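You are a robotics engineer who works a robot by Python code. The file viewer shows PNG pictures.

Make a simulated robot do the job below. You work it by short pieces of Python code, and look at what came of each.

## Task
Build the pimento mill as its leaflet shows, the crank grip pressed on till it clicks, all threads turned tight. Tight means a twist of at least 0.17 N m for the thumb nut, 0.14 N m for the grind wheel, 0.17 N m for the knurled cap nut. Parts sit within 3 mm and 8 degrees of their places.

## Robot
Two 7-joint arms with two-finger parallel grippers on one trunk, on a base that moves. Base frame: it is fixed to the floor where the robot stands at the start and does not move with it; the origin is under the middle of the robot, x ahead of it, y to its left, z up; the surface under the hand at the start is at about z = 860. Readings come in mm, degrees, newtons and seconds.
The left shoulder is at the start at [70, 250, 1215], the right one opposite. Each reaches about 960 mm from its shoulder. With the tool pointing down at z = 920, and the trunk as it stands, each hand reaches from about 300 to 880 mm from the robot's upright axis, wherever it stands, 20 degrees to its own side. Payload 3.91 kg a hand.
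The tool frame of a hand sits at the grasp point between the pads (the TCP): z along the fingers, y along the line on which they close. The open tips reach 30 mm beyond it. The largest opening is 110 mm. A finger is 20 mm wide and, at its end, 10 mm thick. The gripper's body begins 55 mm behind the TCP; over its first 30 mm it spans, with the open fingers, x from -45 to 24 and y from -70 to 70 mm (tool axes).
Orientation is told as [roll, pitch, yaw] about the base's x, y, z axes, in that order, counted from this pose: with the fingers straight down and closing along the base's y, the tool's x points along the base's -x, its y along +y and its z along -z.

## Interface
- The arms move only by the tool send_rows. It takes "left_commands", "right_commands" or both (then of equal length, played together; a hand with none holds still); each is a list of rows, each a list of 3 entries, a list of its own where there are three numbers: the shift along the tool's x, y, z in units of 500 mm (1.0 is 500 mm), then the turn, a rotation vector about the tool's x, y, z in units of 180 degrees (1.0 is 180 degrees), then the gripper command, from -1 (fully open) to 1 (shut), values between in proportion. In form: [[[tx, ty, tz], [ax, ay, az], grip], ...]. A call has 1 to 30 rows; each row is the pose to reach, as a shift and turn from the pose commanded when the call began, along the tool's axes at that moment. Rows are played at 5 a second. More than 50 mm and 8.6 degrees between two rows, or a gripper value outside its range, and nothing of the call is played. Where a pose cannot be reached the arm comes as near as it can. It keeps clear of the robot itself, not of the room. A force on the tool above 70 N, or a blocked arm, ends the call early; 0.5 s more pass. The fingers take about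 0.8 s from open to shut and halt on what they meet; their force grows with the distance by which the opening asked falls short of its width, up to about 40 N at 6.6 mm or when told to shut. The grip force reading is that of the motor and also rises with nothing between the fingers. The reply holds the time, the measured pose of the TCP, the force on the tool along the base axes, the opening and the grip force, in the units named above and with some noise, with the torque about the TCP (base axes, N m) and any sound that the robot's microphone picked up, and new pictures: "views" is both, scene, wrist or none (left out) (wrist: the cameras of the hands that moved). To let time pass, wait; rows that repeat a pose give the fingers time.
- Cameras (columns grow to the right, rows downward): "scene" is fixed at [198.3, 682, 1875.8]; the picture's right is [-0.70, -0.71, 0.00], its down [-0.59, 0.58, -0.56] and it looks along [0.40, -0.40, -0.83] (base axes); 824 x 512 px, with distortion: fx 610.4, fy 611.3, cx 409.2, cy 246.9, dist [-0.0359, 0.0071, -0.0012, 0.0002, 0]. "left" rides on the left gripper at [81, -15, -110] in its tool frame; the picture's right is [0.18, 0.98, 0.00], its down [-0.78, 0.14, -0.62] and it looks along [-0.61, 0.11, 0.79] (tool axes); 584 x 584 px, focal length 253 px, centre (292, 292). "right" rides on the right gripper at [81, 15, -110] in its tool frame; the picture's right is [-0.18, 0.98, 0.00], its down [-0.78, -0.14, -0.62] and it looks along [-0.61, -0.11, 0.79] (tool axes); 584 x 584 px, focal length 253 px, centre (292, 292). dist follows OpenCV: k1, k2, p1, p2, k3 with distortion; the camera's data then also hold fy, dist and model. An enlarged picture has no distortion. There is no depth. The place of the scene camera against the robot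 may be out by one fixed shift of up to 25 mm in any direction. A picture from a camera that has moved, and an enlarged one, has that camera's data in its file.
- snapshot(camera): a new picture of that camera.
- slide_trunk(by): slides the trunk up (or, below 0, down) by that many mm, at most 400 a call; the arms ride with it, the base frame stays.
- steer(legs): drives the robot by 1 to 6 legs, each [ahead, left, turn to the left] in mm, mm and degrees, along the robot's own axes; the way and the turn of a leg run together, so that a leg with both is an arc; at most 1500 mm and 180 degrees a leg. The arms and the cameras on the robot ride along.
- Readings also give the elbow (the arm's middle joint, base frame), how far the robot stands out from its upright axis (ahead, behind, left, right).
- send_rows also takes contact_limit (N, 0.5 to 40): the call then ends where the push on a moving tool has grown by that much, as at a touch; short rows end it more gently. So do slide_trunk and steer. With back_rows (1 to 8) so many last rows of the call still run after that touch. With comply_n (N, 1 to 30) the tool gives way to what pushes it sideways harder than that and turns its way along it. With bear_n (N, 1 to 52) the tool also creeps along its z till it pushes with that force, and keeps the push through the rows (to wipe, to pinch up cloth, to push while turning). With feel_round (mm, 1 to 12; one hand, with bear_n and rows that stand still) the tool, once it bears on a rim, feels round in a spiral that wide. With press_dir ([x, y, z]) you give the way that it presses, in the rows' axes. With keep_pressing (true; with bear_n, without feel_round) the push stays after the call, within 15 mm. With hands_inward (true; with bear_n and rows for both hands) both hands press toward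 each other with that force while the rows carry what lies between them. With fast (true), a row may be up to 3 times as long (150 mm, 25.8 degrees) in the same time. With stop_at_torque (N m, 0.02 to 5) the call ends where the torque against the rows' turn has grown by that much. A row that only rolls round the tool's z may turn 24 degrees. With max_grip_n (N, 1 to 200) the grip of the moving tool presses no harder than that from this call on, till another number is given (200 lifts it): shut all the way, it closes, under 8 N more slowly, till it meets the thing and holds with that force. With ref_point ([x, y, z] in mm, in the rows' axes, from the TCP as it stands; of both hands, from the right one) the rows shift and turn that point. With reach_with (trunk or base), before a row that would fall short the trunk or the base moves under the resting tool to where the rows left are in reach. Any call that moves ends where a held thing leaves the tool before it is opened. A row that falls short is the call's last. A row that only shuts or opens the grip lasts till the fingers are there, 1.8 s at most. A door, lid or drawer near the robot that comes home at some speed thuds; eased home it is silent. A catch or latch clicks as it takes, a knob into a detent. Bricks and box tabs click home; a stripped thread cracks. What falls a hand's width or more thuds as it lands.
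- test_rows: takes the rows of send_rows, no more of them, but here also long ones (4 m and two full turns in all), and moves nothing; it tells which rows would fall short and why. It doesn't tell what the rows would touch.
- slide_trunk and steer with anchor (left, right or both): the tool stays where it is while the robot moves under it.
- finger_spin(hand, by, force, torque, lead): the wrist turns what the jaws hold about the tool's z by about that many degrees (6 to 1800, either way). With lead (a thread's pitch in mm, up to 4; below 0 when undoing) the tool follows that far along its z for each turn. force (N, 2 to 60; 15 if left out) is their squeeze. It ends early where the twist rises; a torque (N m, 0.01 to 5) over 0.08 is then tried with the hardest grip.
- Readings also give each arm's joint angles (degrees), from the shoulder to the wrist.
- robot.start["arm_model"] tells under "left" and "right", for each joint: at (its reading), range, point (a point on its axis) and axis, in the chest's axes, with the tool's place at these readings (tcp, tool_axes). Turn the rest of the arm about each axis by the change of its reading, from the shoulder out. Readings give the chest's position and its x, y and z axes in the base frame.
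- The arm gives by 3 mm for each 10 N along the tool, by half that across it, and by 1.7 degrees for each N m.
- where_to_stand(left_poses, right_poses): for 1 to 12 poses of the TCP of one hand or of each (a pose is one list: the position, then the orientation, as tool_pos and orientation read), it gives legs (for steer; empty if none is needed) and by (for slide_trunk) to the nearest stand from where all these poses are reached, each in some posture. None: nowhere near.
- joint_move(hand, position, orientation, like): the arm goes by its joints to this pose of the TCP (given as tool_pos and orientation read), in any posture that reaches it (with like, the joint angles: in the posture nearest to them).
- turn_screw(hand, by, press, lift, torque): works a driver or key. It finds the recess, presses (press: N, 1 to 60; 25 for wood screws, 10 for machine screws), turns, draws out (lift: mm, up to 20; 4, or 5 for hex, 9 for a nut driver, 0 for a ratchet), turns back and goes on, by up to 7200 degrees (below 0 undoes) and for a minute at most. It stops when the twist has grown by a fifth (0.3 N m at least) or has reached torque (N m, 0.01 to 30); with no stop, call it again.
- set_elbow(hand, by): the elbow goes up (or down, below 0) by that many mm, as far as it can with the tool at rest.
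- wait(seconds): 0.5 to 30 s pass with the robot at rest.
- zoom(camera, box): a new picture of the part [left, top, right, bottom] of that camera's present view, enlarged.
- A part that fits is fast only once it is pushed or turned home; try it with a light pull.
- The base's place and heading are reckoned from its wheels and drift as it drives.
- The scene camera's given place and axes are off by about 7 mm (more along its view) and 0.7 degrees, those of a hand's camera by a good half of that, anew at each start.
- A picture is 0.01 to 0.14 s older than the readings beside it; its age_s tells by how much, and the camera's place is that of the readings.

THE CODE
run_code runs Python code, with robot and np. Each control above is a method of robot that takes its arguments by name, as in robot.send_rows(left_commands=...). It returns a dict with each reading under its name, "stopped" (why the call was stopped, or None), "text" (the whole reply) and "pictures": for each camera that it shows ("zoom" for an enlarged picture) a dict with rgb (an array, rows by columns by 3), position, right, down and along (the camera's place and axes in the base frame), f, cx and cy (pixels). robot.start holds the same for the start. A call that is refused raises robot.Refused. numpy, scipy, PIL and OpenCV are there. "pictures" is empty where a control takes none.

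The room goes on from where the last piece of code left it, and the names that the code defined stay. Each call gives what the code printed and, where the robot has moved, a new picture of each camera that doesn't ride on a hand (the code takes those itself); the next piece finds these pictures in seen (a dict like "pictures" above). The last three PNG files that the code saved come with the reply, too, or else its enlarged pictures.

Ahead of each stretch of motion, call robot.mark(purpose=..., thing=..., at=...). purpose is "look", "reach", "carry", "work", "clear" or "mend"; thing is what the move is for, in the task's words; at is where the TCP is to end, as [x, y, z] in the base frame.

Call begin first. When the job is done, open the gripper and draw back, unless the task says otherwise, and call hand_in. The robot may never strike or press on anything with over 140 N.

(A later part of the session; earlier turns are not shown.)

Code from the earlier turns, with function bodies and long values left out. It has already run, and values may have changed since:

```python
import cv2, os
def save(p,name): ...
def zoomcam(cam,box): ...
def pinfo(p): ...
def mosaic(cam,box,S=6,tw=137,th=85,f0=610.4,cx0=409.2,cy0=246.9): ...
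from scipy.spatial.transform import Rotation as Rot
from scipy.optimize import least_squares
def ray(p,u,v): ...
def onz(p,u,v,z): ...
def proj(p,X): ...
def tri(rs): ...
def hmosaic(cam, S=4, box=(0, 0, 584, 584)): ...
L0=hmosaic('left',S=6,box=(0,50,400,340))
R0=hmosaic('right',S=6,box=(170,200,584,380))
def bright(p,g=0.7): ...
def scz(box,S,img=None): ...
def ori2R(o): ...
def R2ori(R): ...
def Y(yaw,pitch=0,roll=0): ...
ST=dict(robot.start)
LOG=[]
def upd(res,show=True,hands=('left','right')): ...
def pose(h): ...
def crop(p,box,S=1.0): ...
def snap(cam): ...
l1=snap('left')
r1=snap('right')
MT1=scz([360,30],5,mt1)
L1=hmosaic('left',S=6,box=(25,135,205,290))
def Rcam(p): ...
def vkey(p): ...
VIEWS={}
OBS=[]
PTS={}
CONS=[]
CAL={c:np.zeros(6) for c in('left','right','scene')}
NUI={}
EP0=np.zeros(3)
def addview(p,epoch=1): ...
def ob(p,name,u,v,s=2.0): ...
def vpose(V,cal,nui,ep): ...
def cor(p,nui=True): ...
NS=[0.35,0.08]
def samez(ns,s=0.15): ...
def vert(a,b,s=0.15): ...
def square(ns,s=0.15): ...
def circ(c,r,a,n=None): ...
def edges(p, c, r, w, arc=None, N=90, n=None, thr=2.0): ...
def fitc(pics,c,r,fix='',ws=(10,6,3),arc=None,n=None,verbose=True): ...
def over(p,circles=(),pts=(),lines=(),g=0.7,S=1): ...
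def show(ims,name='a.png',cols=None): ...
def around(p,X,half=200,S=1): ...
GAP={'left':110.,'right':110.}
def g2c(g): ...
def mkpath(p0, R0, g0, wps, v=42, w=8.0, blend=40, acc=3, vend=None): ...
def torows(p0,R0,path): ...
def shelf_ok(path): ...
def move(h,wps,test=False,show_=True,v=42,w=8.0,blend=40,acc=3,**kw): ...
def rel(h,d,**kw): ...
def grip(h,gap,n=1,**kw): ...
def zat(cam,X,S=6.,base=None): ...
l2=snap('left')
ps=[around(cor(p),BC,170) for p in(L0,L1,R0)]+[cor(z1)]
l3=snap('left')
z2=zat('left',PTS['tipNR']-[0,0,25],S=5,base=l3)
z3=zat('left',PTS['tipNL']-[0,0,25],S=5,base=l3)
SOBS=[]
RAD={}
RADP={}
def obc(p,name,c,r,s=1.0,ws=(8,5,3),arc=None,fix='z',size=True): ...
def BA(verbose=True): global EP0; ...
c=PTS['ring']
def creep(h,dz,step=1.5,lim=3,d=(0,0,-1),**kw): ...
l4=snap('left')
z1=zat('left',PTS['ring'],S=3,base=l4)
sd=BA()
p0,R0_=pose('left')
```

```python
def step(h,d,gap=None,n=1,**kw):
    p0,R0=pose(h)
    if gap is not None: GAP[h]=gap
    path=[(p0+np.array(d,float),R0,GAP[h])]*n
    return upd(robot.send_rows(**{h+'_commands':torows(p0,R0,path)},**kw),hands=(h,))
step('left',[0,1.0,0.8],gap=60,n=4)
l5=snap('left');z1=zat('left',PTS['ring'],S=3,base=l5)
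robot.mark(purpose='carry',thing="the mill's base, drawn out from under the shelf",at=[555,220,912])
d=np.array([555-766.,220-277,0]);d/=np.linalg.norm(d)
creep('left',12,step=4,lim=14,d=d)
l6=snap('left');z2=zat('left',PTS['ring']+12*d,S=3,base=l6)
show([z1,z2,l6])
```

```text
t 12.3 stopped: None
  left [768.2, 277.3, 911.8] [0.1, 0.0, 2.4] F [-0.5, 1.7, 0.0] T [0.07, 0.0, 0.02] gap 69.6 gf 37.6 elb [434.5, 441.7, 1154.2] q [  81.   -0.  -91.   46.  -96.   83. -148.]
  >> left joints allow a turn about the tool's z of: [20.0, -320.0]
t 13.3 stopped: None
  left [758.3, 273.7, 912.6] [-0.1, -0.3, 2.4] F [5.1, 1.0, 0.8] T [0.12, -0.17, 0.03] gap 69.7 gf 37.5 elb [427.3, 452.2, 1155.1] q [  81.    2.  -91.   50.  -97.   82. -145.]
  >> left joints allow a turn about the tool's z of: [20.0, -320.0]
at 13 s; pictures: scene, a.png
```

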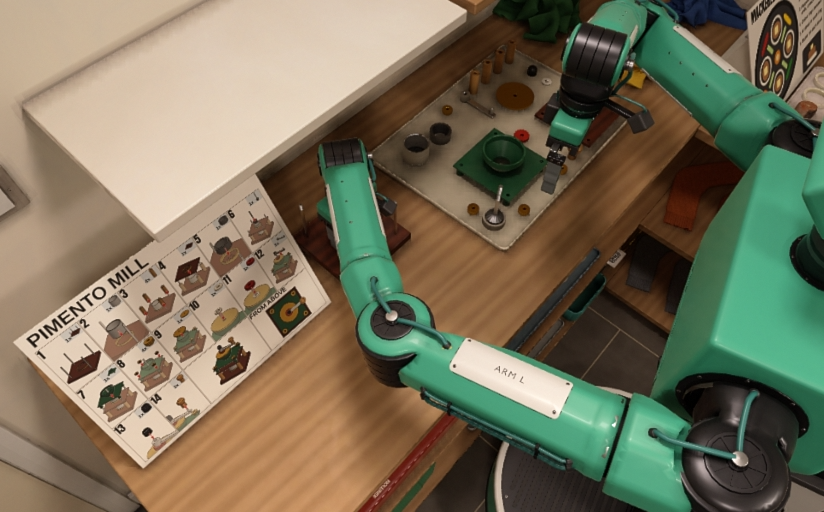

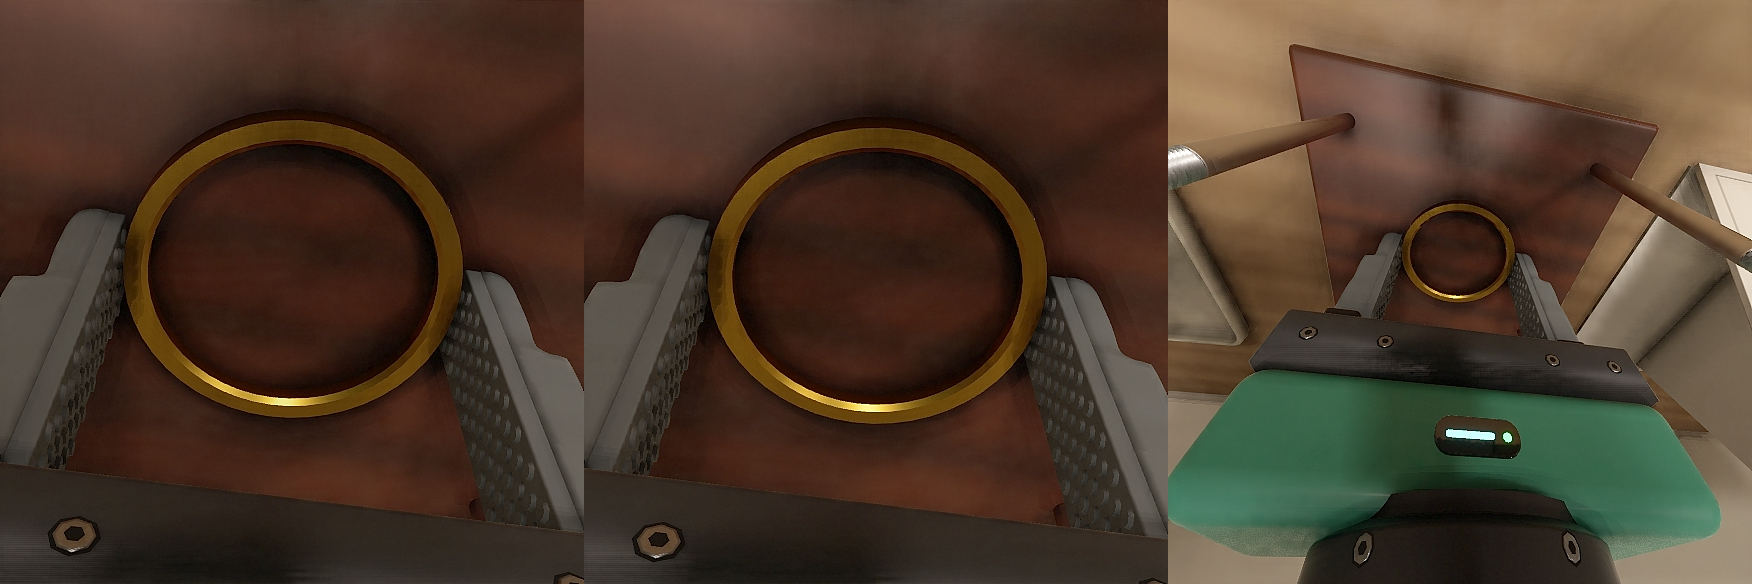

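```python
for p,lg in ((l4,LOG[-3]),(l5,LOG[-2]),(l6,LOG[-1]),(l3,LOG[-5]),(l2,LOG[-6]),(l1,LOG[-7])):
    R=ori2R(lg['left_orientation']);P=np.array(lg['left_tool_pos'])
    print(P,p['position'],R.T@(p['position']-P),np.degrees(Rot.from_matrix(R.T@Rcam(p)).as_rotvec()))
for p in (l4,l5,l6): print(p['position'],np.degrees(Rot.from_matrix(Rcam(p)).as_rotvec()))
print(robot.snapshot(camera='left').keys())
```

```text
[766.7 275.9 911.5] [ 686.7  258.9 1024.1] [  80.25  -13.64 -112.88] [-31.42 -26.44  76.64]
[768.2 277.3 911.8] [ 686.4  260.1 1024.4] [  82.45  -13.56 -112.62] [-31.5  -26.43  76.54]
[758.3 273.7 912.6] [ 675.8  257.3 1023.2] [  82.53  -13.12 -111.01] [-31.73 -26.31  76.57]
[762.  276.1 964.1] [ 682.9  256.8 1076.6] [  79.83  -14.99 -112.64] [-31.52 -26.47  76.68]
[ 614.7  291.5 1039.6] [ 534.4  271.8 1151.8] [  81.61  -15.47 -111.92] [-31.6  -26.27  76.48]
[ 552.2  483.7 1204.8] [ 479.8  446.5 1317. ] [  80.28  -14.55 -112.06] [-31.62 -26.28  76.53]
[ 686.7  258.9 1024.1] [ 94.34 117.84  40.58]
[ 686.4  260.1 1024.4] [ 94.42 118.04  40.65]
[ 675.8  257.3 1023.2] [ 94.18 117.84  40.95]
dict_keys(['stopped', 'text', 'taken', 'pictures'])
at 13 s; pictures: none, as the robot has not moved
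```

```python
MS={'left':[],'right':[]}
def addM(h,p,lg):
    R=ori2R(lg[h+'_orientation']);P=np.array(lg[h+'_tool_pos']);MS[h].append((R.T@(p['position']-P),R.T@Rcam(p)))
for p,lg in ((l4,LOG[-3]),(l5,LOG[-2]),(l6,LOG[-1]),(l3,LOG[-5]),(l2,LOG[-6]),(l1,LOG[-7]),(L0,robot.start)): addM('left',p,lg)
r2=snap('right');print(r1['position'],r2['position'])
addM('right',R0,robot.start);addM('right',r1,LOG[0])
for lg in LOG[1:]: addM('right',r2,lg)
MM={}
def setM(h):
    MM[h]=(np.mean([m[0] for m in MS[h]],0),Rot.from_matrix(np.array([m[1] for m in MS[h]])).mean().as_matrix())
    print(h,len(MS[h]),MM[h][0],np.std([m[0] for m in MS[h]],0),MM[h][1].T.round(4).tolist())
setM('left');setM('right')
def tool_of(p):
    t,Rm=MM[p['cam']];R=Rcam(p)@Rm.T;return p['position']-R@t,R
_pc={}
def cursnap(h):
    k=(h,len(LOG))
    if k not in _pc:
        _pc.clear() if len(_pc)>6 else None
        _pc[k]=snap(h);addM(h,_pc[k],ST)
    return _pc[k]
def pose(h): return tool_of(cursnap(h))
p0,R0_=pose('left');print(p0,R2ori(R0_))
move('left',[([555,220,p0[2]],R0_)],v=24)
print(pose('left')[0],R2ori(pose('left')[1]))
save(cursnap('left'),'a.png')
```

```text
[ 396.    37.  1279.2] [ 398.1   35.8 1278.3]
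left 7 [  81.05  -14.44 -112.21] [1.05 0.94 0.58] [[0.1788, 0.9839, 0.0002], [-0.7753, 0.1411, -0.6157], [-0.6058, 0.1099, 0.788]]
right 8 [  80.44   13.61 -111.33] [0.41 0.79 0.09] [[-0.1788, 0.9839, 0.0001], [-0.7754, -0.1408, -0.6156], [-0.6057, -0.1101, 0.788]]
[756.84 275.27 911.49] [ 0.04 -0.35  2.42]
t 16.1 stopped: None
  left [552.8, 218.1, 912.6] [-0.1, -0.3, 2.5] F [2.0, 0.5, 0.3] T [0.02, -0.11, -0.05] gap 69.7 gf 37.3 elb [383.1, 547.0, 1144.0] q [  79.   17.  -94.  100. -102.   84. -110.]
  >> left joints allow a turn about the tool's z of: [60.0, -290.0]
[552.66 219.24 909.4 ] [ 0.01 -0.29  2.31]
at 16 s; pictures: scene, a.png
```

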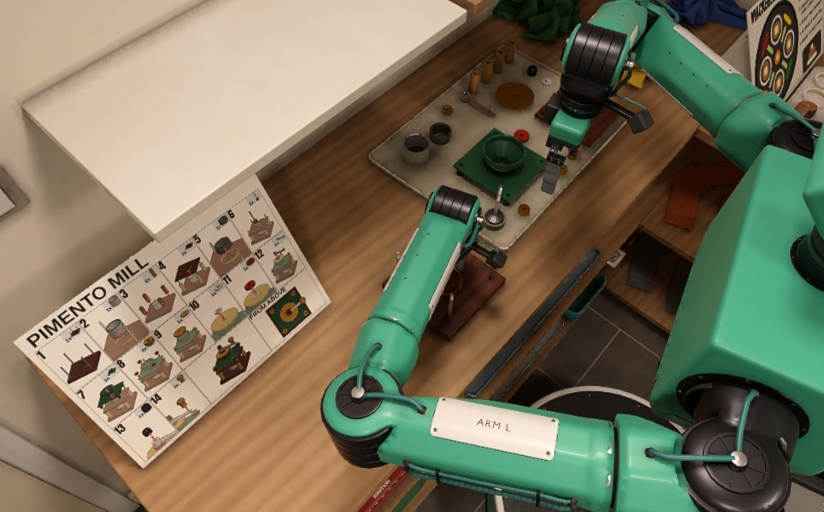

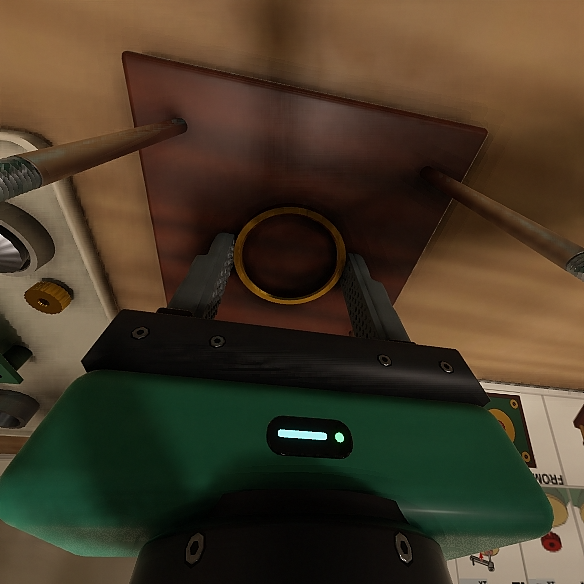

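```python
for lg in LOG: print(lg['time'],lg['right_tool_pos'],lg['right_orientation'],lg['right_elbow'],lg['right_joint angles'],lg['chest position'],lg['robot x, y, heading'],lg['chest axes'][2])
r3=snap('right');
for p in (r1,r2,r3,snap('right')): print(p['position'],np.degrees(Rot.from_matrix(Rcam(p)).as_rotvec()))
for lg in LOG[3:]: print(lg['time'],lg['left_tool_pos'],lg['left_orientation'],lg['left_elbow'],lg['left_joint angles'])
for a,b in((r1,r2),(r2,r3)):
    A=a['rgb'][190:300,0:150].mean(2).astype(np.float32);B=b['rgb'][190:300,0:150].mean(2).astype(np.float32)
    print(cv2.phaseCorrelate(A,B))
```

```text
2.0 [477.5, 46.3, 1167.7] [0.0, 0.1, 17.0] [571.7, -273.6, 1194.0] [84.7, 39.9, -56.7, 130.5, -72.9, 115.1, -86.8] [59.9, 87.1, 1215.3] [56.1, 89.5, 17.0] [0.0036, 0.0009, 1.0]
5.4 [478.6, 47.0, 1166.9] [0.0, 0.1, 17.0] [571.8, -273.5, 1196.9] [84.1, 40.0, -56.9, 130.8, -73.5, 114.9, -86.9] [60.9, 86.2, 1219.3] [56.1, 89.3, 17.0] [0.0041, 0.0007, 1.0]
7.6 [478.8, 46.5, 1166.9] [0.0, 0.1, 17.0] [571.8, -273.5, 1196.9] [84.2, 40.0, -56.9, 130.9, -73.5, 114.9, -86.8] [60.4, 86.8, 1219.3] [56.1, 89.3, 17.0] [0.0045, 0.0003, 1.0]
9.1 [478.6, 46.8, 1166.9] [0.0, 0.1, 17.0] [571.8, -273.5, 1196.9] [84.2, 40.0, -56.9, 130.9, -73.5, 114.9, -86.8] [60.3, 87.1, 1219.3] [56.1, 89.3, 17.0] [0.0044, 0.0005, 1.0]
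11.4 [478.9, 46.5, 1166.8] [0.0, 0.1, 17.0] [571.8, -273.5, 1196.9] [84.2, 40.0, -56.9, 130.8, -73.5, 114.9, -86.8] [60.4, 86.7, 1219.2] [56.1, 89.3, 17.0] [0.0045, 0.0002, 1.0]
12.3 [478.8, 46.8, 1166.9] [0.0, 0.1, 17.0] [571.8, -273.5, 1196.9] [84.2, 40.0, -56.9, 130.9, -73.4, 114.9, -86.8] [60.5, 87.1, 1219.2] [56.1, 89.4, 17.0] [0.0047, 0.0005, 1.0]
13.3 [479.0, 46.6, 1166.8] [0.0, 0.1, 17.0] [571.8, -273.5, 1196.9] [84.2, 40.0, -56.9, 130.9, -73.4, 114.9, -86.8] [62.7, 86.7, 1219.6] [56.1, 89.3, 17.0] [0.0051, 0.0006, 1.0]
16.1 [478.9, 46.9, 1166.8] [0.0, 0.1, 17.0] [571.8, -273.5, 1196.9] [84.2, 40.0, -56.9, 130.8, -73.5, 114.9, -86.9] [61.6, 85.5, 1219.4] [56.1, 89.3, 17.0] [0.0045, 0.0006, 1.0]
[ 396.    37.  1279.2] [ 99.78 112.25  38.49]
[ 398.1   35.8 1278.3] [ 99.86 112.22  38.47]
[ 398.    36.1 1278.3] [ 99.86 112.21  38.45]
[ 398.    36.1 1278.3] [ 99.86 112.21  38.45]
9.1 [765.9, 276.6, 922.0] [-0.1, -0.2, 2.4] [434.1, 445.2, 1159.9] [81.3, 0.3, -90.5, 47.0, -96.1, 83.2, -147.5]
11.4 [766.7, 275.9, 911.5] [0.0, -0.2, 2.4] [434.5, 441.7, 1154.2] [80.6, -0.2, -90.8, 45.9, -96.4, 82.4, -148.0]
12.3 [768.2, 277.3, 911.8] [0.1, 0.0, 2.4] [434.5, 441.7, 1154.2] [80.6, -0.2, -90.9, 45.8, -96.3, 82.6, -148.1]
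13.3 [758.3, 273.7, 912.6] [-0.1, -0.3, 2.4] [427.3, 452.2, 1155.1] [80.6, 1.7, -91.1, 50.5, -96.8, 82.4, -145.2]
16.1 [552.8, 218.1, 912.6] [-0.1, -0.3, 2.5] [383.1, 547.0, 1144.0] [79.2, 16.9, -94.5, 99.9, -102.1, 84.1, -110.5]
((0.20604705180160465, 0.02270114599763673), 1.0005603205362956)
((-0.07848972304066137, 0.021396315655465514), 1.0013852560255263)
at 16 s; pictures: none, as the robot has not moved
```

```python
l7=cursnap('left')
z3=zat('left',[553,220,888],S=3,base=l7)
for p,c in ((z1,[766.8,277.7,887.8]),(z2,[757,275,887.8]),(z3,[552,219,887.8])):
    q=cor(p,False);x=fitc([q],c,34.94,fix='r',ws=(20,10,5,3));x=fitc([q],x[:3],34.94,fix='r',ws=(5,3));t,R=tool_of(p);print('  tool',t,R2ori(R),'ring in tool',R.T@(x[:3]-t), p['age_s'])
print(LOG[-1]['text'])
l8=snap('left');print(l7['position'],l8['position'])
```

```text
circle [766.   277.89 887.94  34.94] n 89 inl 88 med 0.11
circle [766.   277.89 887.94  34.94] n 89 inl 88 med 0.11
  tool [766.78 277.93 912.19] [ 0.01 -0.    2.38] ring in tool [ 0.78 -0.01 24.25] 0.077
circle [756.43 275.26 887.2   34.94] n 89 inl 88 med 0.08
circle [756.43 275.26 887.2   34.94] n 89 inl 88 med 0.08
  tool [756.84 275.27 911.49] [ 0.04 -0.35  2.42] ring in tool [ 0.55 -0.01 24.29] 0.075
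circle [554.01 219.28 885.23  34.94] n 89 inl 89 med 0.09
circle [554.01 219.28 885.23  34.94] n 89 inl 89 med 0.09
  tool [552.66 219.24 909.4 ] [ 0.01 -0.29  2.31] ring in tool [-1.23 -0.01 24.18] 0.086
time: 16.1
left_tool_pos: [552.8, 218.1, 912.6]
left_orientation: [-0.1, -0.3, 2.5]
left_ft_force: [2.0, 0.5, 0.3]
left_ft_torque: [0.02, -0.11, -0.05]
left_finger_gap: 69.7
left_grasp_force: 37.3
left_joint angles: [79.2, 16.9, -94.5, 99.9, -102.1, 84.1, -110.5]
left_elbow: [383.1, 547.0, 1144.0]
right_tool_pos: [478.9, 46.9, 1166.8]
right_orientation: [0.0, 0.1, 17.0]
right_ft_force: [-0.4, -0.9, 0.2]
right_ft_torque: [0.01, -0.01, -0.03]
right_finger_gap: 110.1
right_grasp_force: 0.1
right_joint angles: [84.2, 40.0, -56.9, 130.8, -73.5, 114.9, -86.9]
right_elbow: [571.8, -273.5, 1196.9]
left joints allow a turn about the tool's z of: [60.0, -290.0]
trunk travel left (down, up): [-655.0, 285.0]
robot x, y, heading: [56.1, 89.3, 17.0]
stands out: [562.0, 290.0, 408.0, 578.0]
chest position: [61.6, 85.5, 1219.4]
chest axes: [[0.9564, 0.292, -0.0044], [-0.292, 0.9564, 0.0007], [0.0045, 0.0006, 1.0]]
[ 471.7  201.5 1021.2] [ 471.7  201.5 1021.2]
at 16 s; pictures: 131_zoom.png
```

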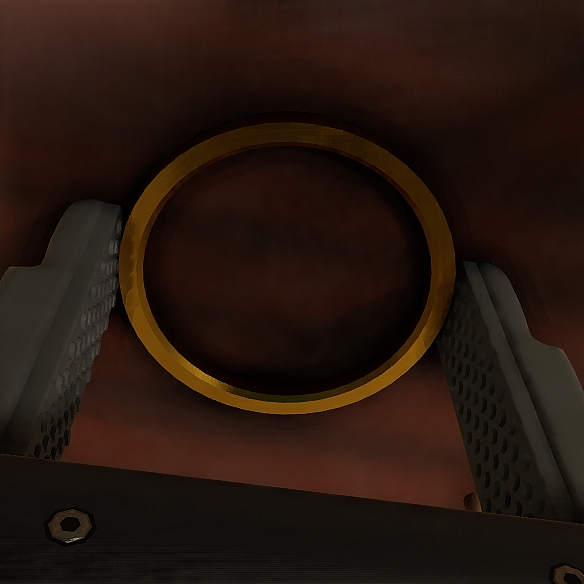

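```python
AM=robot.start['arm_model']
def FK(h,q,lg):
    m=AM[h];R=np.eye(3);t=np.zeros(3);pts=[]
    for i in range(7):
        a=np.array(m['axis'][i]);a=a/np.linalg.norm(a);pt=np.array(m['point'][i]);Ri=Rot.from_rotvec(a*np.radians(q[i]-m['at'][i])).as_matrix()
        pts.append(R@pt+t)
        t=R@(pt-Ri@pt)+t;R=R@Ri
    C=np.array(lg['chest axes']).T;c=np.array(lg['chest position'])
    return c+C@(R@np.array(m['tcp'])+t),C@R@np.array(m['tool_axes']).T,[c+C@p for p in pts]
for p,lg in ((L0,robot.start),(l1,LOG[0]),(l2,LOG[1]),(l3,LOG[2]),(l4,LOG[4]),(l5,LOG[5]),(l6,LOG[6]),(l7,LOG[7])):
    P,R,js=FK('left',lg['left_joint angles'],lg);t,Rc=tool_of(p)
    print(np.array(lg['left_tool_pos']),'fk-read',P-lg['left_tool_pos'],'cam-read',t-lg['left_tool_pos'],'ori fk',R2ori(R),'cam',R2ori(Rc),'read',lg['left_orientation'],'nui',NUI.get(vkey(p),np.zeros(6))[:3],'elb',js[3]-lg['left_elbow'])
```

```text
[ 591.9  236.  1203.5] fk-read [-2.26  0.4   3.93] cam-read [ 0.78 -1.16  0.23] ori fk [ 0.01 -0.15  0.07] cam [-0.01  0.04  0.01] read [0.0, 0.1, -0.1] nui [ 0.23  0.31 -0.27] elb [ 3.21 -1.78  0.09]
[ 552.2  483.7 1204.8] fk-read [-4.31 -0.87  3.41] cam-read [ 0.61  0.3  -0.19] ori fk [-0.02 -0.09 17.01] cam [ 0.07  0.14 16.96] read [0.0, 0.1, 16.9] nui [ 0.06 -0.03  0.08] elb [-1.89 -1.73 -1.19]
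[ 614.7  291.5 1039.6] fk-read [-3.38 -2.71  2.47] cam-read [-0.64 -0.83 -0.35] ori fk [0.09 0.05 3.05] cam [0.05 0.25 3.1 ] read [0.0, 0.2, 3.0] nui [-0.16 -0.03  0.35] elb [ 2.06 -1.87 -1.15]
[762.  276.1 964.1] fk-read [-3.66 -0.85  3.3 ] cam-read [ 1.34 -0.8   0.45] ori fk [ 0.1  -0.34  3.06] cam [-0.05 -0.12  2.94] read [0.0, -0.1, 3.1] nui [ 0.03 -0.16 -0.2 ] elb [-0.7  -1.17  2.41]
[766.7 275.9 911.5] fk-read [-2.91 -0.64  4.39] cam-read [0.71 0.44 0.57] ori fk [-0.1  -0.48  2.4 ] cam [-0.12 -0.15  2.28] read [0.0, -0.2, 2.4] nui [-0.18 -0.05  0.06] elb [-1.12 -2.38 -0.15]
[768.2 277.3 911.8] fk-read [-5.   -0.62  3.41] cam-read [-1.42  0.63  0.39] ori fk [ 0.02 -0.22  2.41] cam [ 0.01 -0.    2.38] read [0.1, 0.0, 2.4] nui [0. 0. 0.] elb [-1.09 -1.91 -0.32]
[758.3 273.7 912.6] fk-read [-3.41 -0.75  3.39] cam-read [-1.46  1.57 -1.11] ori fk [ 0.02 -0.62  2.44] cam [ 0.04 -0.35  2.42] read [-0.1, -0.3, 2.4] nui [0. 0. 0.] elb [ 4.91 -0.08 -1.14]
[552.8 218.1 912.6] fk-read [-1.96 -1.15  2.11] cam-read [-0.14  1.14 -3.2 ] ori fk [ 0.01 -0.55  2.44] cam [ 0.01 -0.29  2.31] read [-0.1, -0.3, 2.5] nui [0. 0. 0.] elb [4.26 0.73 1.51]
at 16 s; pictures: none, as the robot has not moved
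```

```python
def pose(h):
    # mean of the two pose sources
    t,R=tool_of(cursnap(h));P=np.array(ST[h+'_tool_pos'],float);R2=ori2R(ST[h+'_orientation'])
    return (t+P)/2,Rot.from_matrix(np.array([R,R2])).mean().as_matrix()
p0,R0_=pose('left')
robot.mark(purpose='clear',thing="the mill's base",at=[586,442,992])
wps=[(p0+[0,0,1035-p0[2]],R0_,84),([565,330,1045],Y(0,0,-15),100),([586,442,992],Y(0,0,-60),110)]
move('left',wps,test=True)
grip('left',84,n=2)
move('left',wps,blend=25)
lA=cursnap('left');save(lA,'a.png')
```

```text
14 rows; every row is in reach
t 16.8 stopped: None
  left [554.2, 218.3, 913.1] [-0.1, -0.2, 2.5] F [-0.6, -0.3, -0.5] T [0.03, 0.01, -0.01] gap 83.9 gf 0.0 elb [384.8, 548.6, 1143.0] q [  79.   17.  -94.  100. -102.   84. -111.]
  >> left joints allow a turn about the tool's z of: [60.0, -290.0]
t 20.6 stopped: None
  left [585.9, 441.9, 993.6] [-59.9, 0.3, 0.3] F [0.8, -0.3, 0.9] T [-0.01, -0.02, 0.0] gap 109.5 gf 0.1 elb [217.5, 678.9, 1081.1] q [  60.   45.  -62.   82.  -53.   78. -170.]
  >> left joints allow a turn about the tool's z of: [0.0, -360.0]
at 21 s; pictures: scene, a.png
```

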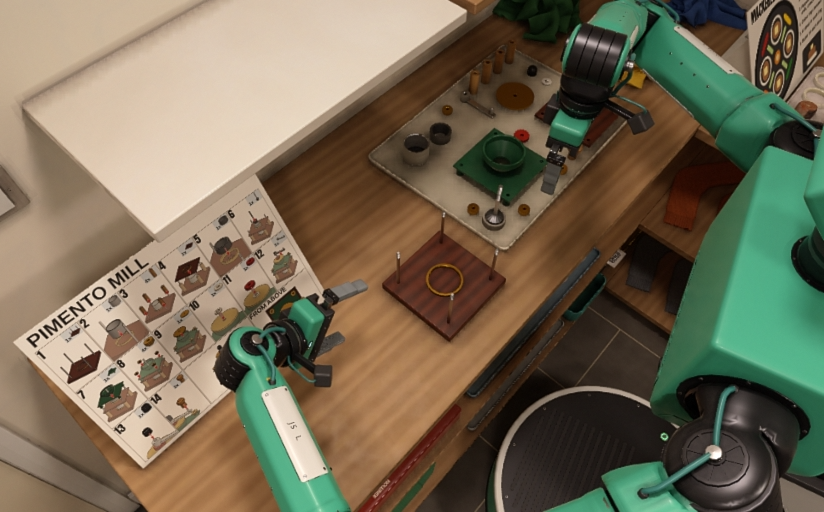

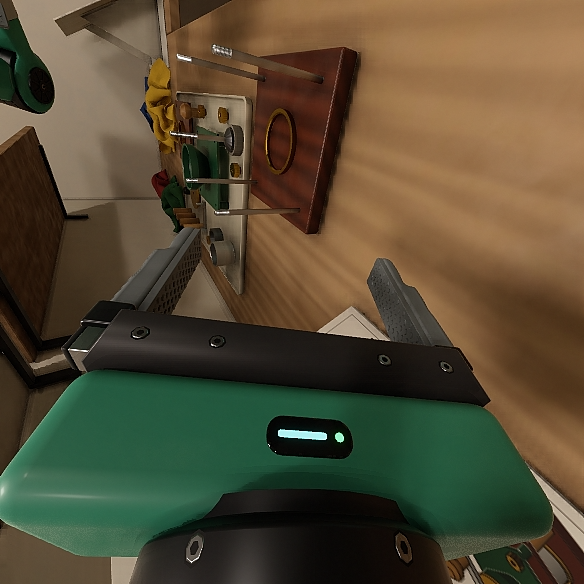

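```python
def upright(p,X,f=None,W=800,H=800):
    # re-render a (corrected) picture as seen by a level camera aimed at X
    a=np.asarray(X,float)-p['position'];a/=np.linalg.norm(a);rt=np.cross(a,[0,0,1.]);rt/=np.linalg.norm(rt);dn=np.cross(a,rt)
    f=f or p['f'];K=np.array([[p['f'],0,p['cx']-.5],[0,p['f'],p['cy']-.5],[0,0,1]]);K2=np.array([[f,0,W/2-.5],[0,f,H/2-.5],[0,0,1]])
    Hm=K@np.stack([p['right'],p['down'],p['along']])@np.stack([rt,dn,a],1)@np.linalg.inv(K2)
    q=dict(p);q.update(rgb=cv2.warpPerspective(p['rgb'],Hm,(W,H),flags=cv2.INTER_CUBIC|cv2.WARP_INVERSE_MAP),right=rt,down=dn,along=a,f=f,cx=W/2,cy=H/2);return q
LA=hmosaic('left',S=6,box=(160,35,365,300));LA['cam']='left'
zs=zoomcam('left',[0,100,300,400]);zs['cam']='left'
U=upright(cor(LA),[553,219,935],f=1700,W=1300,H=1000);show(U,'a.png')
U2=upright(cor(zs),[850,-150,1150],f=520,W=900,H=700);show(U2,'b.png')
```

```text
at 21 s; pictures: a.png, b.png
```

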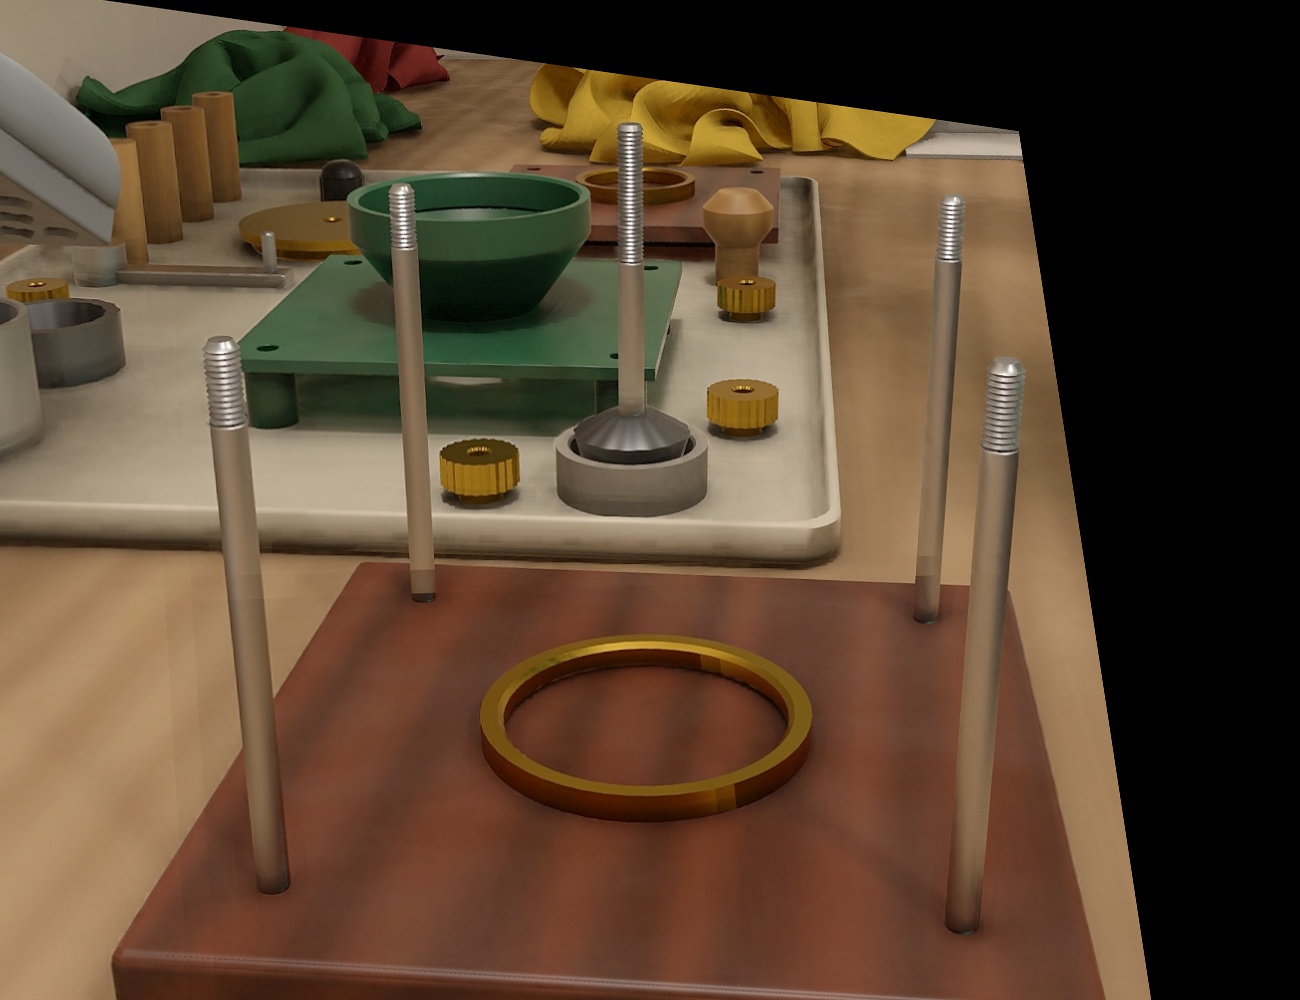

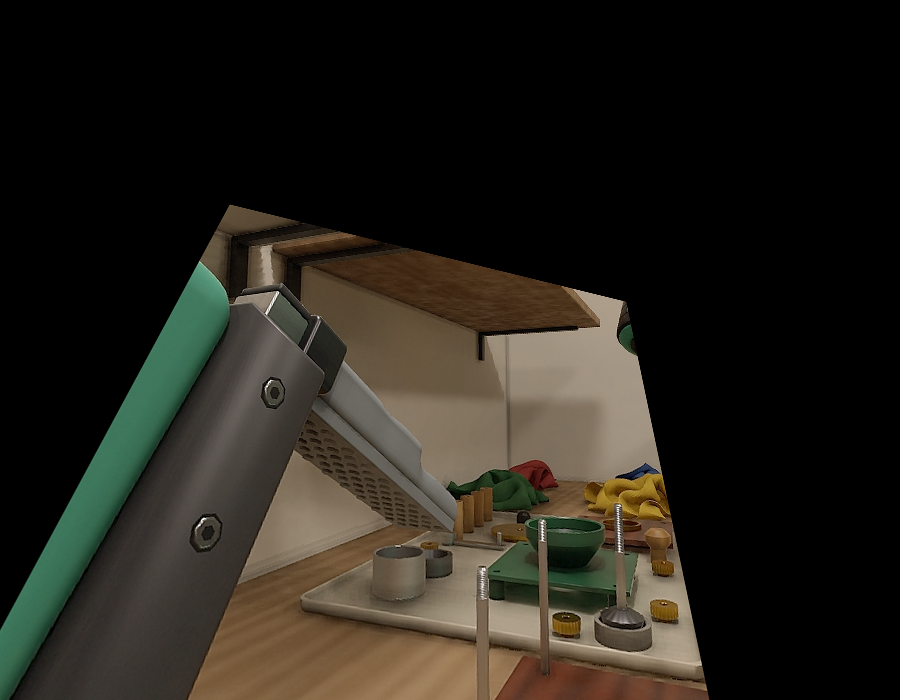

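```python
def onwall(p,u,v):
    o,d=ray(p,u,v);n=np.array([1,0.05,0]);return o+d*(1030-o@n)/(d@n)
for uv in[(302,266),(480,332),(275,247),(484,360),(235,240),(240,583),(390,525)]: print(uv,onwall(U2,*uv))
for uv in[(600,326),(562,288),(578,329),(405,248)]: print(uv,onz(U2,*uv,1270),onz(U2,*uv,1295))
print(onz(cor(MT1),(475.6-360)*5,(14.4-30)*5,1270),onz(cor(MT1),(475.6-360)*5,(14.4-30)*5,1295))
def unwarp(U,p,u,v):
    o,d=ray(U,u,v);return proj(cor(p) if 'corr' not in p else p,o+300*d)
def obU(U,p,name,u,v,s=2.0):
    a,b=unwarp(U,p,u,v);ob(p,name,a,b,s)
for n,uv in dict(shaft=(630,125),nut3=(480,452),nut2=(743,389),nut1=(747,283),gD=(267,348),gC=(353,262),gA=(651,267),lid=(333,218),sp4=(213,94),sp3=(182,108),sp2=(149,124),pin=(269,232),pA=(757,172),pD=(533,169),
   tFL=(219,339),tFR=(402,186),tNR=(953,198),tNL=(1006,360),mFL=(273,886),mFR=(423,597),mNR=(926,618),mNL=(962,927)).items(): obU(U,LA,n,*uv)
SB=zat('scene',[553,219,930],S=4.5,base=dict(snap('scene')));show(SB,'a.png')
```

```text
(302, 266) [1031.56  -31.13 1270.48]
(480, 332) [1068.02 -760.43 1274.23]
(275, 247) [1028.77   24.66 1282.61]
(484, 360) [1069.51 -790.16 1200.02]
(235, 240) [1025.32   93.53 1271.3 ]
(240, 583) [1026.98   60.48  854.8 ]
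(390, 525) [1044.6  -291.98  854.2 ]
(600, 326) [ 750.67 -778.51 1270.  ] [ 780.14 -935.31 1295.  ]
(562, 288) [ 729.07 -336.2  1270.  ] [ 755.95 -439.99 1295.  ]
(578, 329) [ 810.73 -801.83 1270.  ] [ 847.39 -961.42 1295.  ]
(405, 248) [ 852.14  -25.7  1270.  ] [ 893.77  -92.28 1295.  ]
[ 723.06    2.78 1270.  ] [ 701.33   30.88 1295.  ]
at 21 s; pictures: a.png
```

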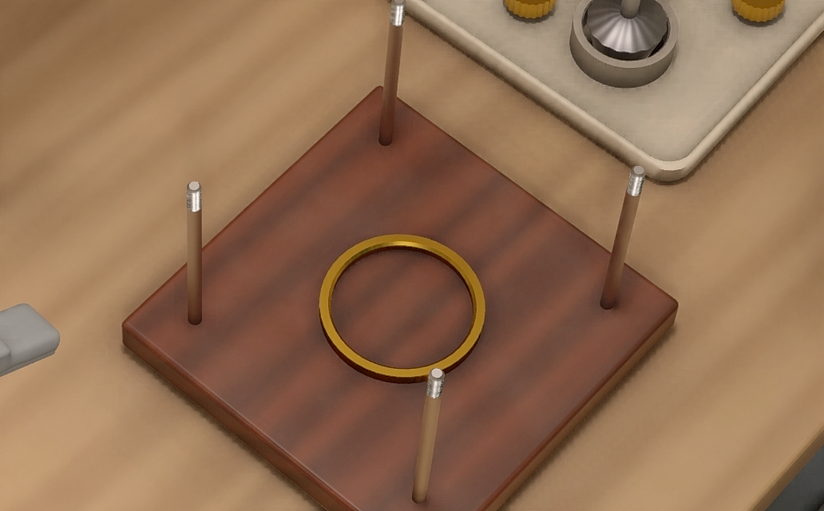

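```python
for n,uv in dict(tFL=(194,187),tNR=(638,171),tNL=(437,374),mFL=(195,319),mFR=(385,140),mNR=(608,304),mNL=(419,497)).items(): ob(SB,n,*uv)
obc(SB,'ringB',[553,220,887.8],34.9,ws=(14,8,4,3));obc(LA,'ringB',[553,220,887.8],34.9,ws=(14,8,4,3))
K4=('NR','NL','FL','FR')
CONS+= [samez(['bNR']+['m'+k for k in K4]),samez(['tipNR']+['t'+k for k in K4]),square(['m'+k for k in K4]),samez(['ring','ringB']),
  lambda P,c:(P['ringB'][:2]-np.mean([P['m'+k][:2] for k in K4],0))/0.15]+[vert('m'+k,'t'+k) for k in K4]
RADP['ringB']=(35,0.15);NS[:]=[0.8,0.1]
sd=BA()
for n in PTS: print(n,PTS[n],sd[n])
print(np.linalg.norm(PTS['mNR']-PTS['mNL']))
def shelf_ok(path):
    bad=[]
    for p,R,g in path:
        W=p-190*R[:,2]
        for (edge,zu,y0,y1) in ((712-(W[1]-40)*0.05,1293,20,620),(720-W[1]*0.04,1268,-800,20),(770,1254,-50,-10),(750,1275,70,115)):
            dx=max(0,edge-W[0]-15);dz=max(0,zu-W[2]);dy=max(0,y0-W[1]-15,W[1]-y1-15)
            if np.linalg.norm([dx,dy,dz])<52: bad.append(p.round(0))
    return bad
c=PTS['cup2']
wps=[([600,35,1050],Y(8),90),([680,28,1005],Y(3),80),([c[0]-10,c[1],985],Y(3),76)]
move('right',wps+[([c[0],c[1],922],),([820,30,975],),([690,150,1040],),([553,219,1050],),([553,219,940],)],test=True)
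```

```text
circle [553.93 221.71 887.8   32.21] n 89 inl 56 med 0.77
circle [553.85 218.75 887.8   34.67] n 89 inl 89 med 0.16
left [-0.49  1.37 -0.32  0.01  0.32  0.25] +- [1.07 1.66 1.27 0.08 0.09 0.1 ]
right [-1.31 -1.41  4.22  0.15  0.01 -0.12] +- [1.38 1.75 1.66 0.13 0.12 0.12]
scene [ -1.77   4.9  -13.52  -0.48   0.58  -0.5 ] +- [3.14 2.89 3.33 0.16 0.16 0.15]
rms 0.49 size rms 6.17 nui rms [0.4  0.27 0.3  0.03 0.04 0.03]
 outlier ('scene', np.float64(198.3), np.float64(682.0), np.float64(1875.8)) ringB [ 2.29 -4.24] [ 0.97 -1.79]
bFL [826.04 342.23 882.78] [2.08 1.2  0.81]
bFR [832.47 218.26 882.8 ] [2.05 1.16 0.81]
bNL [702.03 335.82 882.77] [1.97 1.11 0.81]
bNR [708.47 211.83 882.77] [1.94 1.07 0.8 ]
burr [829.18 -59.05 887.17] [2.53 1.69 1.92]
cup [826.03  21.93 907.01] [2.84 1.98 2.66]
gA [ 610.83 -146.37  891.46] [2.01 1.43 1.03]
gB [601.55 -22.51 891.47] [1.95 1.23 1.03]
gC [ 734.69 -137.1   891.47] [2.1  1.46 1.03]
gD [725.42 -13.23 891.45] [2.04 1.26 1.03]
hub [ 872.85 -188.77  885.15] [ 8.1   9.42 10.03]
lid [ 792.26 -279.41  877.21] [2.44 2.11 1.54]
nut1 [ 572.93 -174.42  879.22] [2.03 1.53 1.01]
nut2 [559.62 -28.24 879.23] [1.93 1.24 1.01]
nut3 [634.75  46.39 879.23] [1.95 1.19 1.01]
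nut4 [ 872.01 -126.51  879.23] [2.37 1.61 1.02]
pA [ 591.02 -405.81  882.33] [2.23 2.19 1.38]
pB [ 581.47 -281.64  882.32] [2.13 1.84 1.39]
pC [ 705.63 -272.11  882.34] [2.25 1.85 1.39]
pD [ 715.18 -396.27  882.32] [2.35 2.21 1.39]
pin [ 794.   -195.67  889.1 ] [2.39 2.11 1.6 ]
red [ 699.77 -192.3   873.41] [2.18 1.69 1.41]
shaft [588.45  33.94 979.3 ] [1.92 1.16 1.01]
sp1 [ 879.16 -225.22  922.38] [2.52 2.02 1.37]
sp2 [ 882.68 -275.03  922.38] [2.58 2.44 1.38]
sp3 [ 886.64 -325.44  922.38] [2.61 2.22 1.38]
sp4 [ 890.06 -375.36  922.37] [2.67 2.36 1.38]
tipFL [826.03 342.22 985.39] [2.08 1.21 0.84]
tipFR [832.43 218.28 985.37] [2.06 1.16 0.84]
tipNL [701.99 335.87 985.47] [1.96 1.11 0.83]
tipNR [708.46 211.84 985.41] [1.94 1.06 0.83]
wash [ 774.28 -381.43  868.58] [2.79 2.61 2.17]
cup2 [826.33  23.26 908.32] [2.24 1.4  1.21]
ring [767.27 277.03 888.42] [1.99 1.11 0.82]
ringB [554.75 218.95 888.45] [1.88 1.1  0.82]
mFL [613.1  284.01 882.76] [1.91 1.05 0.81]
mFR [619.89 160.55 882.79] [1.91 1.2  0.81]
mNL [489.68 277.22 882.72] [1.88 1.06 0.81]
mNR [496.47 153.77 882.79] [1.88 1.2  0.81]
tFL [613.09 284.01 985.43] [1.91 1.06 0.84]
tFR [619.87 160.54 985.4 ] [1.91 1.21 0.84]
tNL [489.72 277.19 985.46] [1.88 1.07 0.84]
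tNR [496.5  153.76 985.34] [1.88 1.2  0.84]
123.63819722785205
26 rows; every row is in reach
at 21 s; pictures: scene
```

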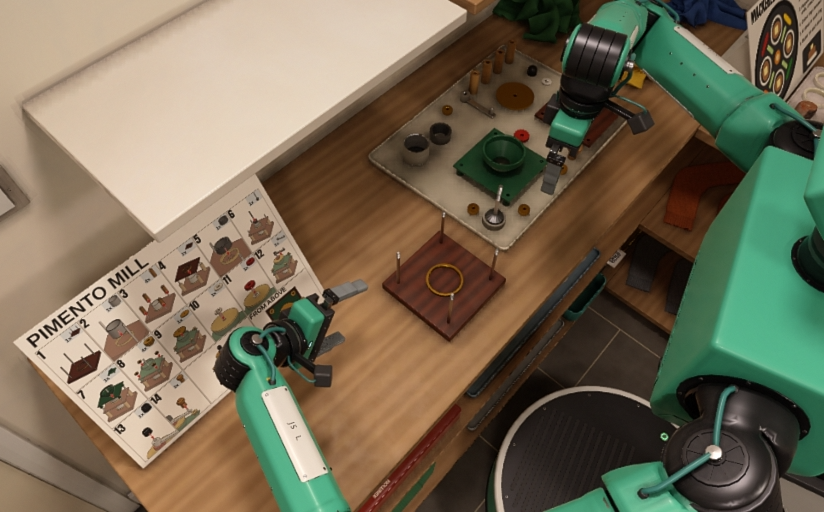

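```python
obc(SB,'ringB',PTS['ringB'],35,ws=(4,3,2))
sd=BA();c=PTS['cup2'];print(c,PTS['ringB'])
robot.mark(purpose='reach',thing='the cup (leaflet step 2)',at=[c[0],c[1],922])
move('right',[([600,35,1050],Y(8),90),([680,28,1005],Y(3),80),([c[0],c[1],985],Y(3),76),([c[0],c[1],962],)],blend=30)
rB=cursnap('right');save(rB,'a.png')
```

```text
circle [554.8  218.19 888.45  35.05] n 89 inl 87 med 0.07
left [-0.81  1.06 -0.39  0.02  0.33  0.26] +- [1.06 1.64 1.27 0.08 0.09 0.1 ]
right [-1.06 -1.59  4.67  0.16 -0.   -0.13] +- [1.35 1.75 1.66 0.13 0.12 0.12]
scene [ -1.13   5.2  -11.35  -0.47   0.57  -0.5 ] +- [3.13 2.84 3.12 0.15 0.16 0.15]
rms 0.38 size rms 0.45 nui rms [0.33 0.25 0.28 0.03 0.04 0.03]
[825.65  23.34 908.44] [554.67 217.83 888.39]
t 24.3 stopped: None
  right [824.4, 21.4, 964.7] [0.1, 0.0, 3.0] F [0.1, 0.5, -0.1] T [0.0, 0.02, -0.05] gap 76.3 gf 0.0 elb [571.7, -258.0, 1172.6] q [  81.   38.  -84.   72.  -97.   88. -132.]
  >> right joints allow a turn about the tool's z of: [300.0, -40.0]
at 24 s; pictures: scene, a.png
```

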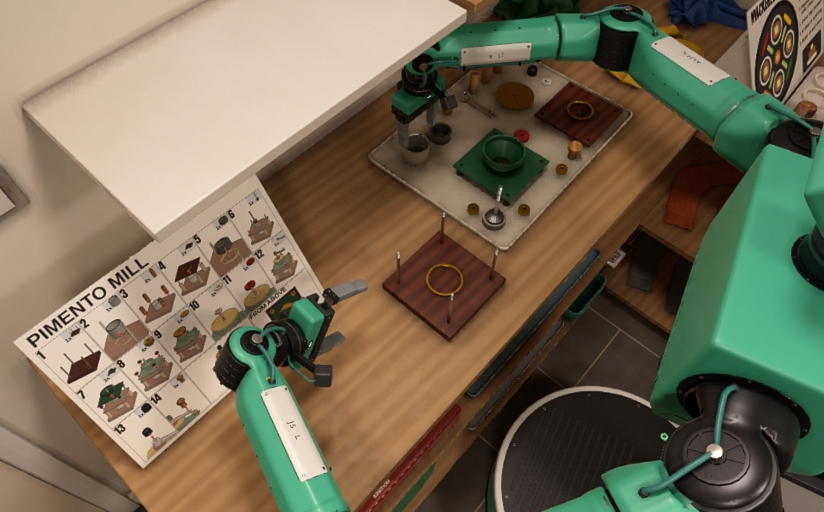

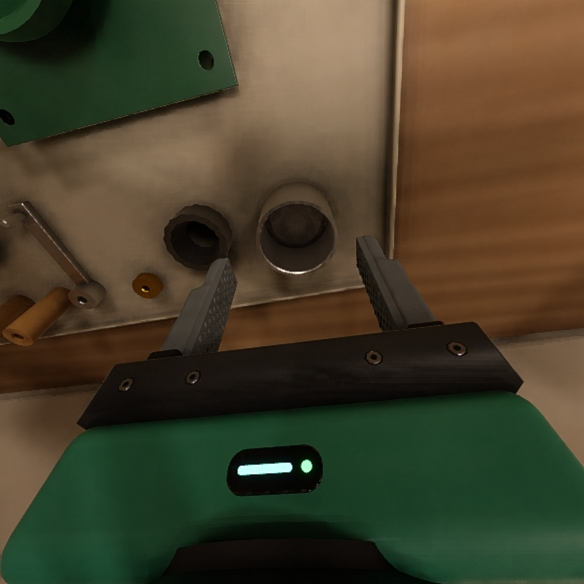

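```python
zc=zat('right',PTS['cup2']-[0,0,10],S=5,base=rB);zb=zat('right',PTS['burr'],base=rB);zh=zat('right',(PTS['hub']+PTS['nut4'])/2,S=5,base=rB)
zg=zat('right',PTS['gD'],base=rB);zg2=zat('right',PTS['gC'],base=rB);zs1=zat('right',PTS['sp1'],base=rB)
x=obc(zc,'cup2',PTS['cup2'],25.8,ws=(14,8,4,3))
x1=obc(zg,'gD',PTS['gD'],3.6,ws=(14,8,4,3),size=False)
show([over(cor(zc),[x,[*x[:3],29]]),over(cor(zb),[[*PTS['burr'],22]]),over(cor(zh),pts=[PTS['hub'],PTS['nut4']]),over(cor(zg),[x1]),over(cor(zg2),pts=[PTS['gC']]),over(cor(zs1),pts=[PTS['sp1']])])
print(pose('right')[0],tool_of(rB)[0])
```

```text
circle [826.1   23.45 908.44  26.18] n 87 inl 62 med 0.49
circle [724.9  -12.8  891.69   4.  ] n 89 inl 65 med 0.58
[824.58  21.83 964.84] [824.76  22.26 964.98]
at 24 s; pictures: a.png
```

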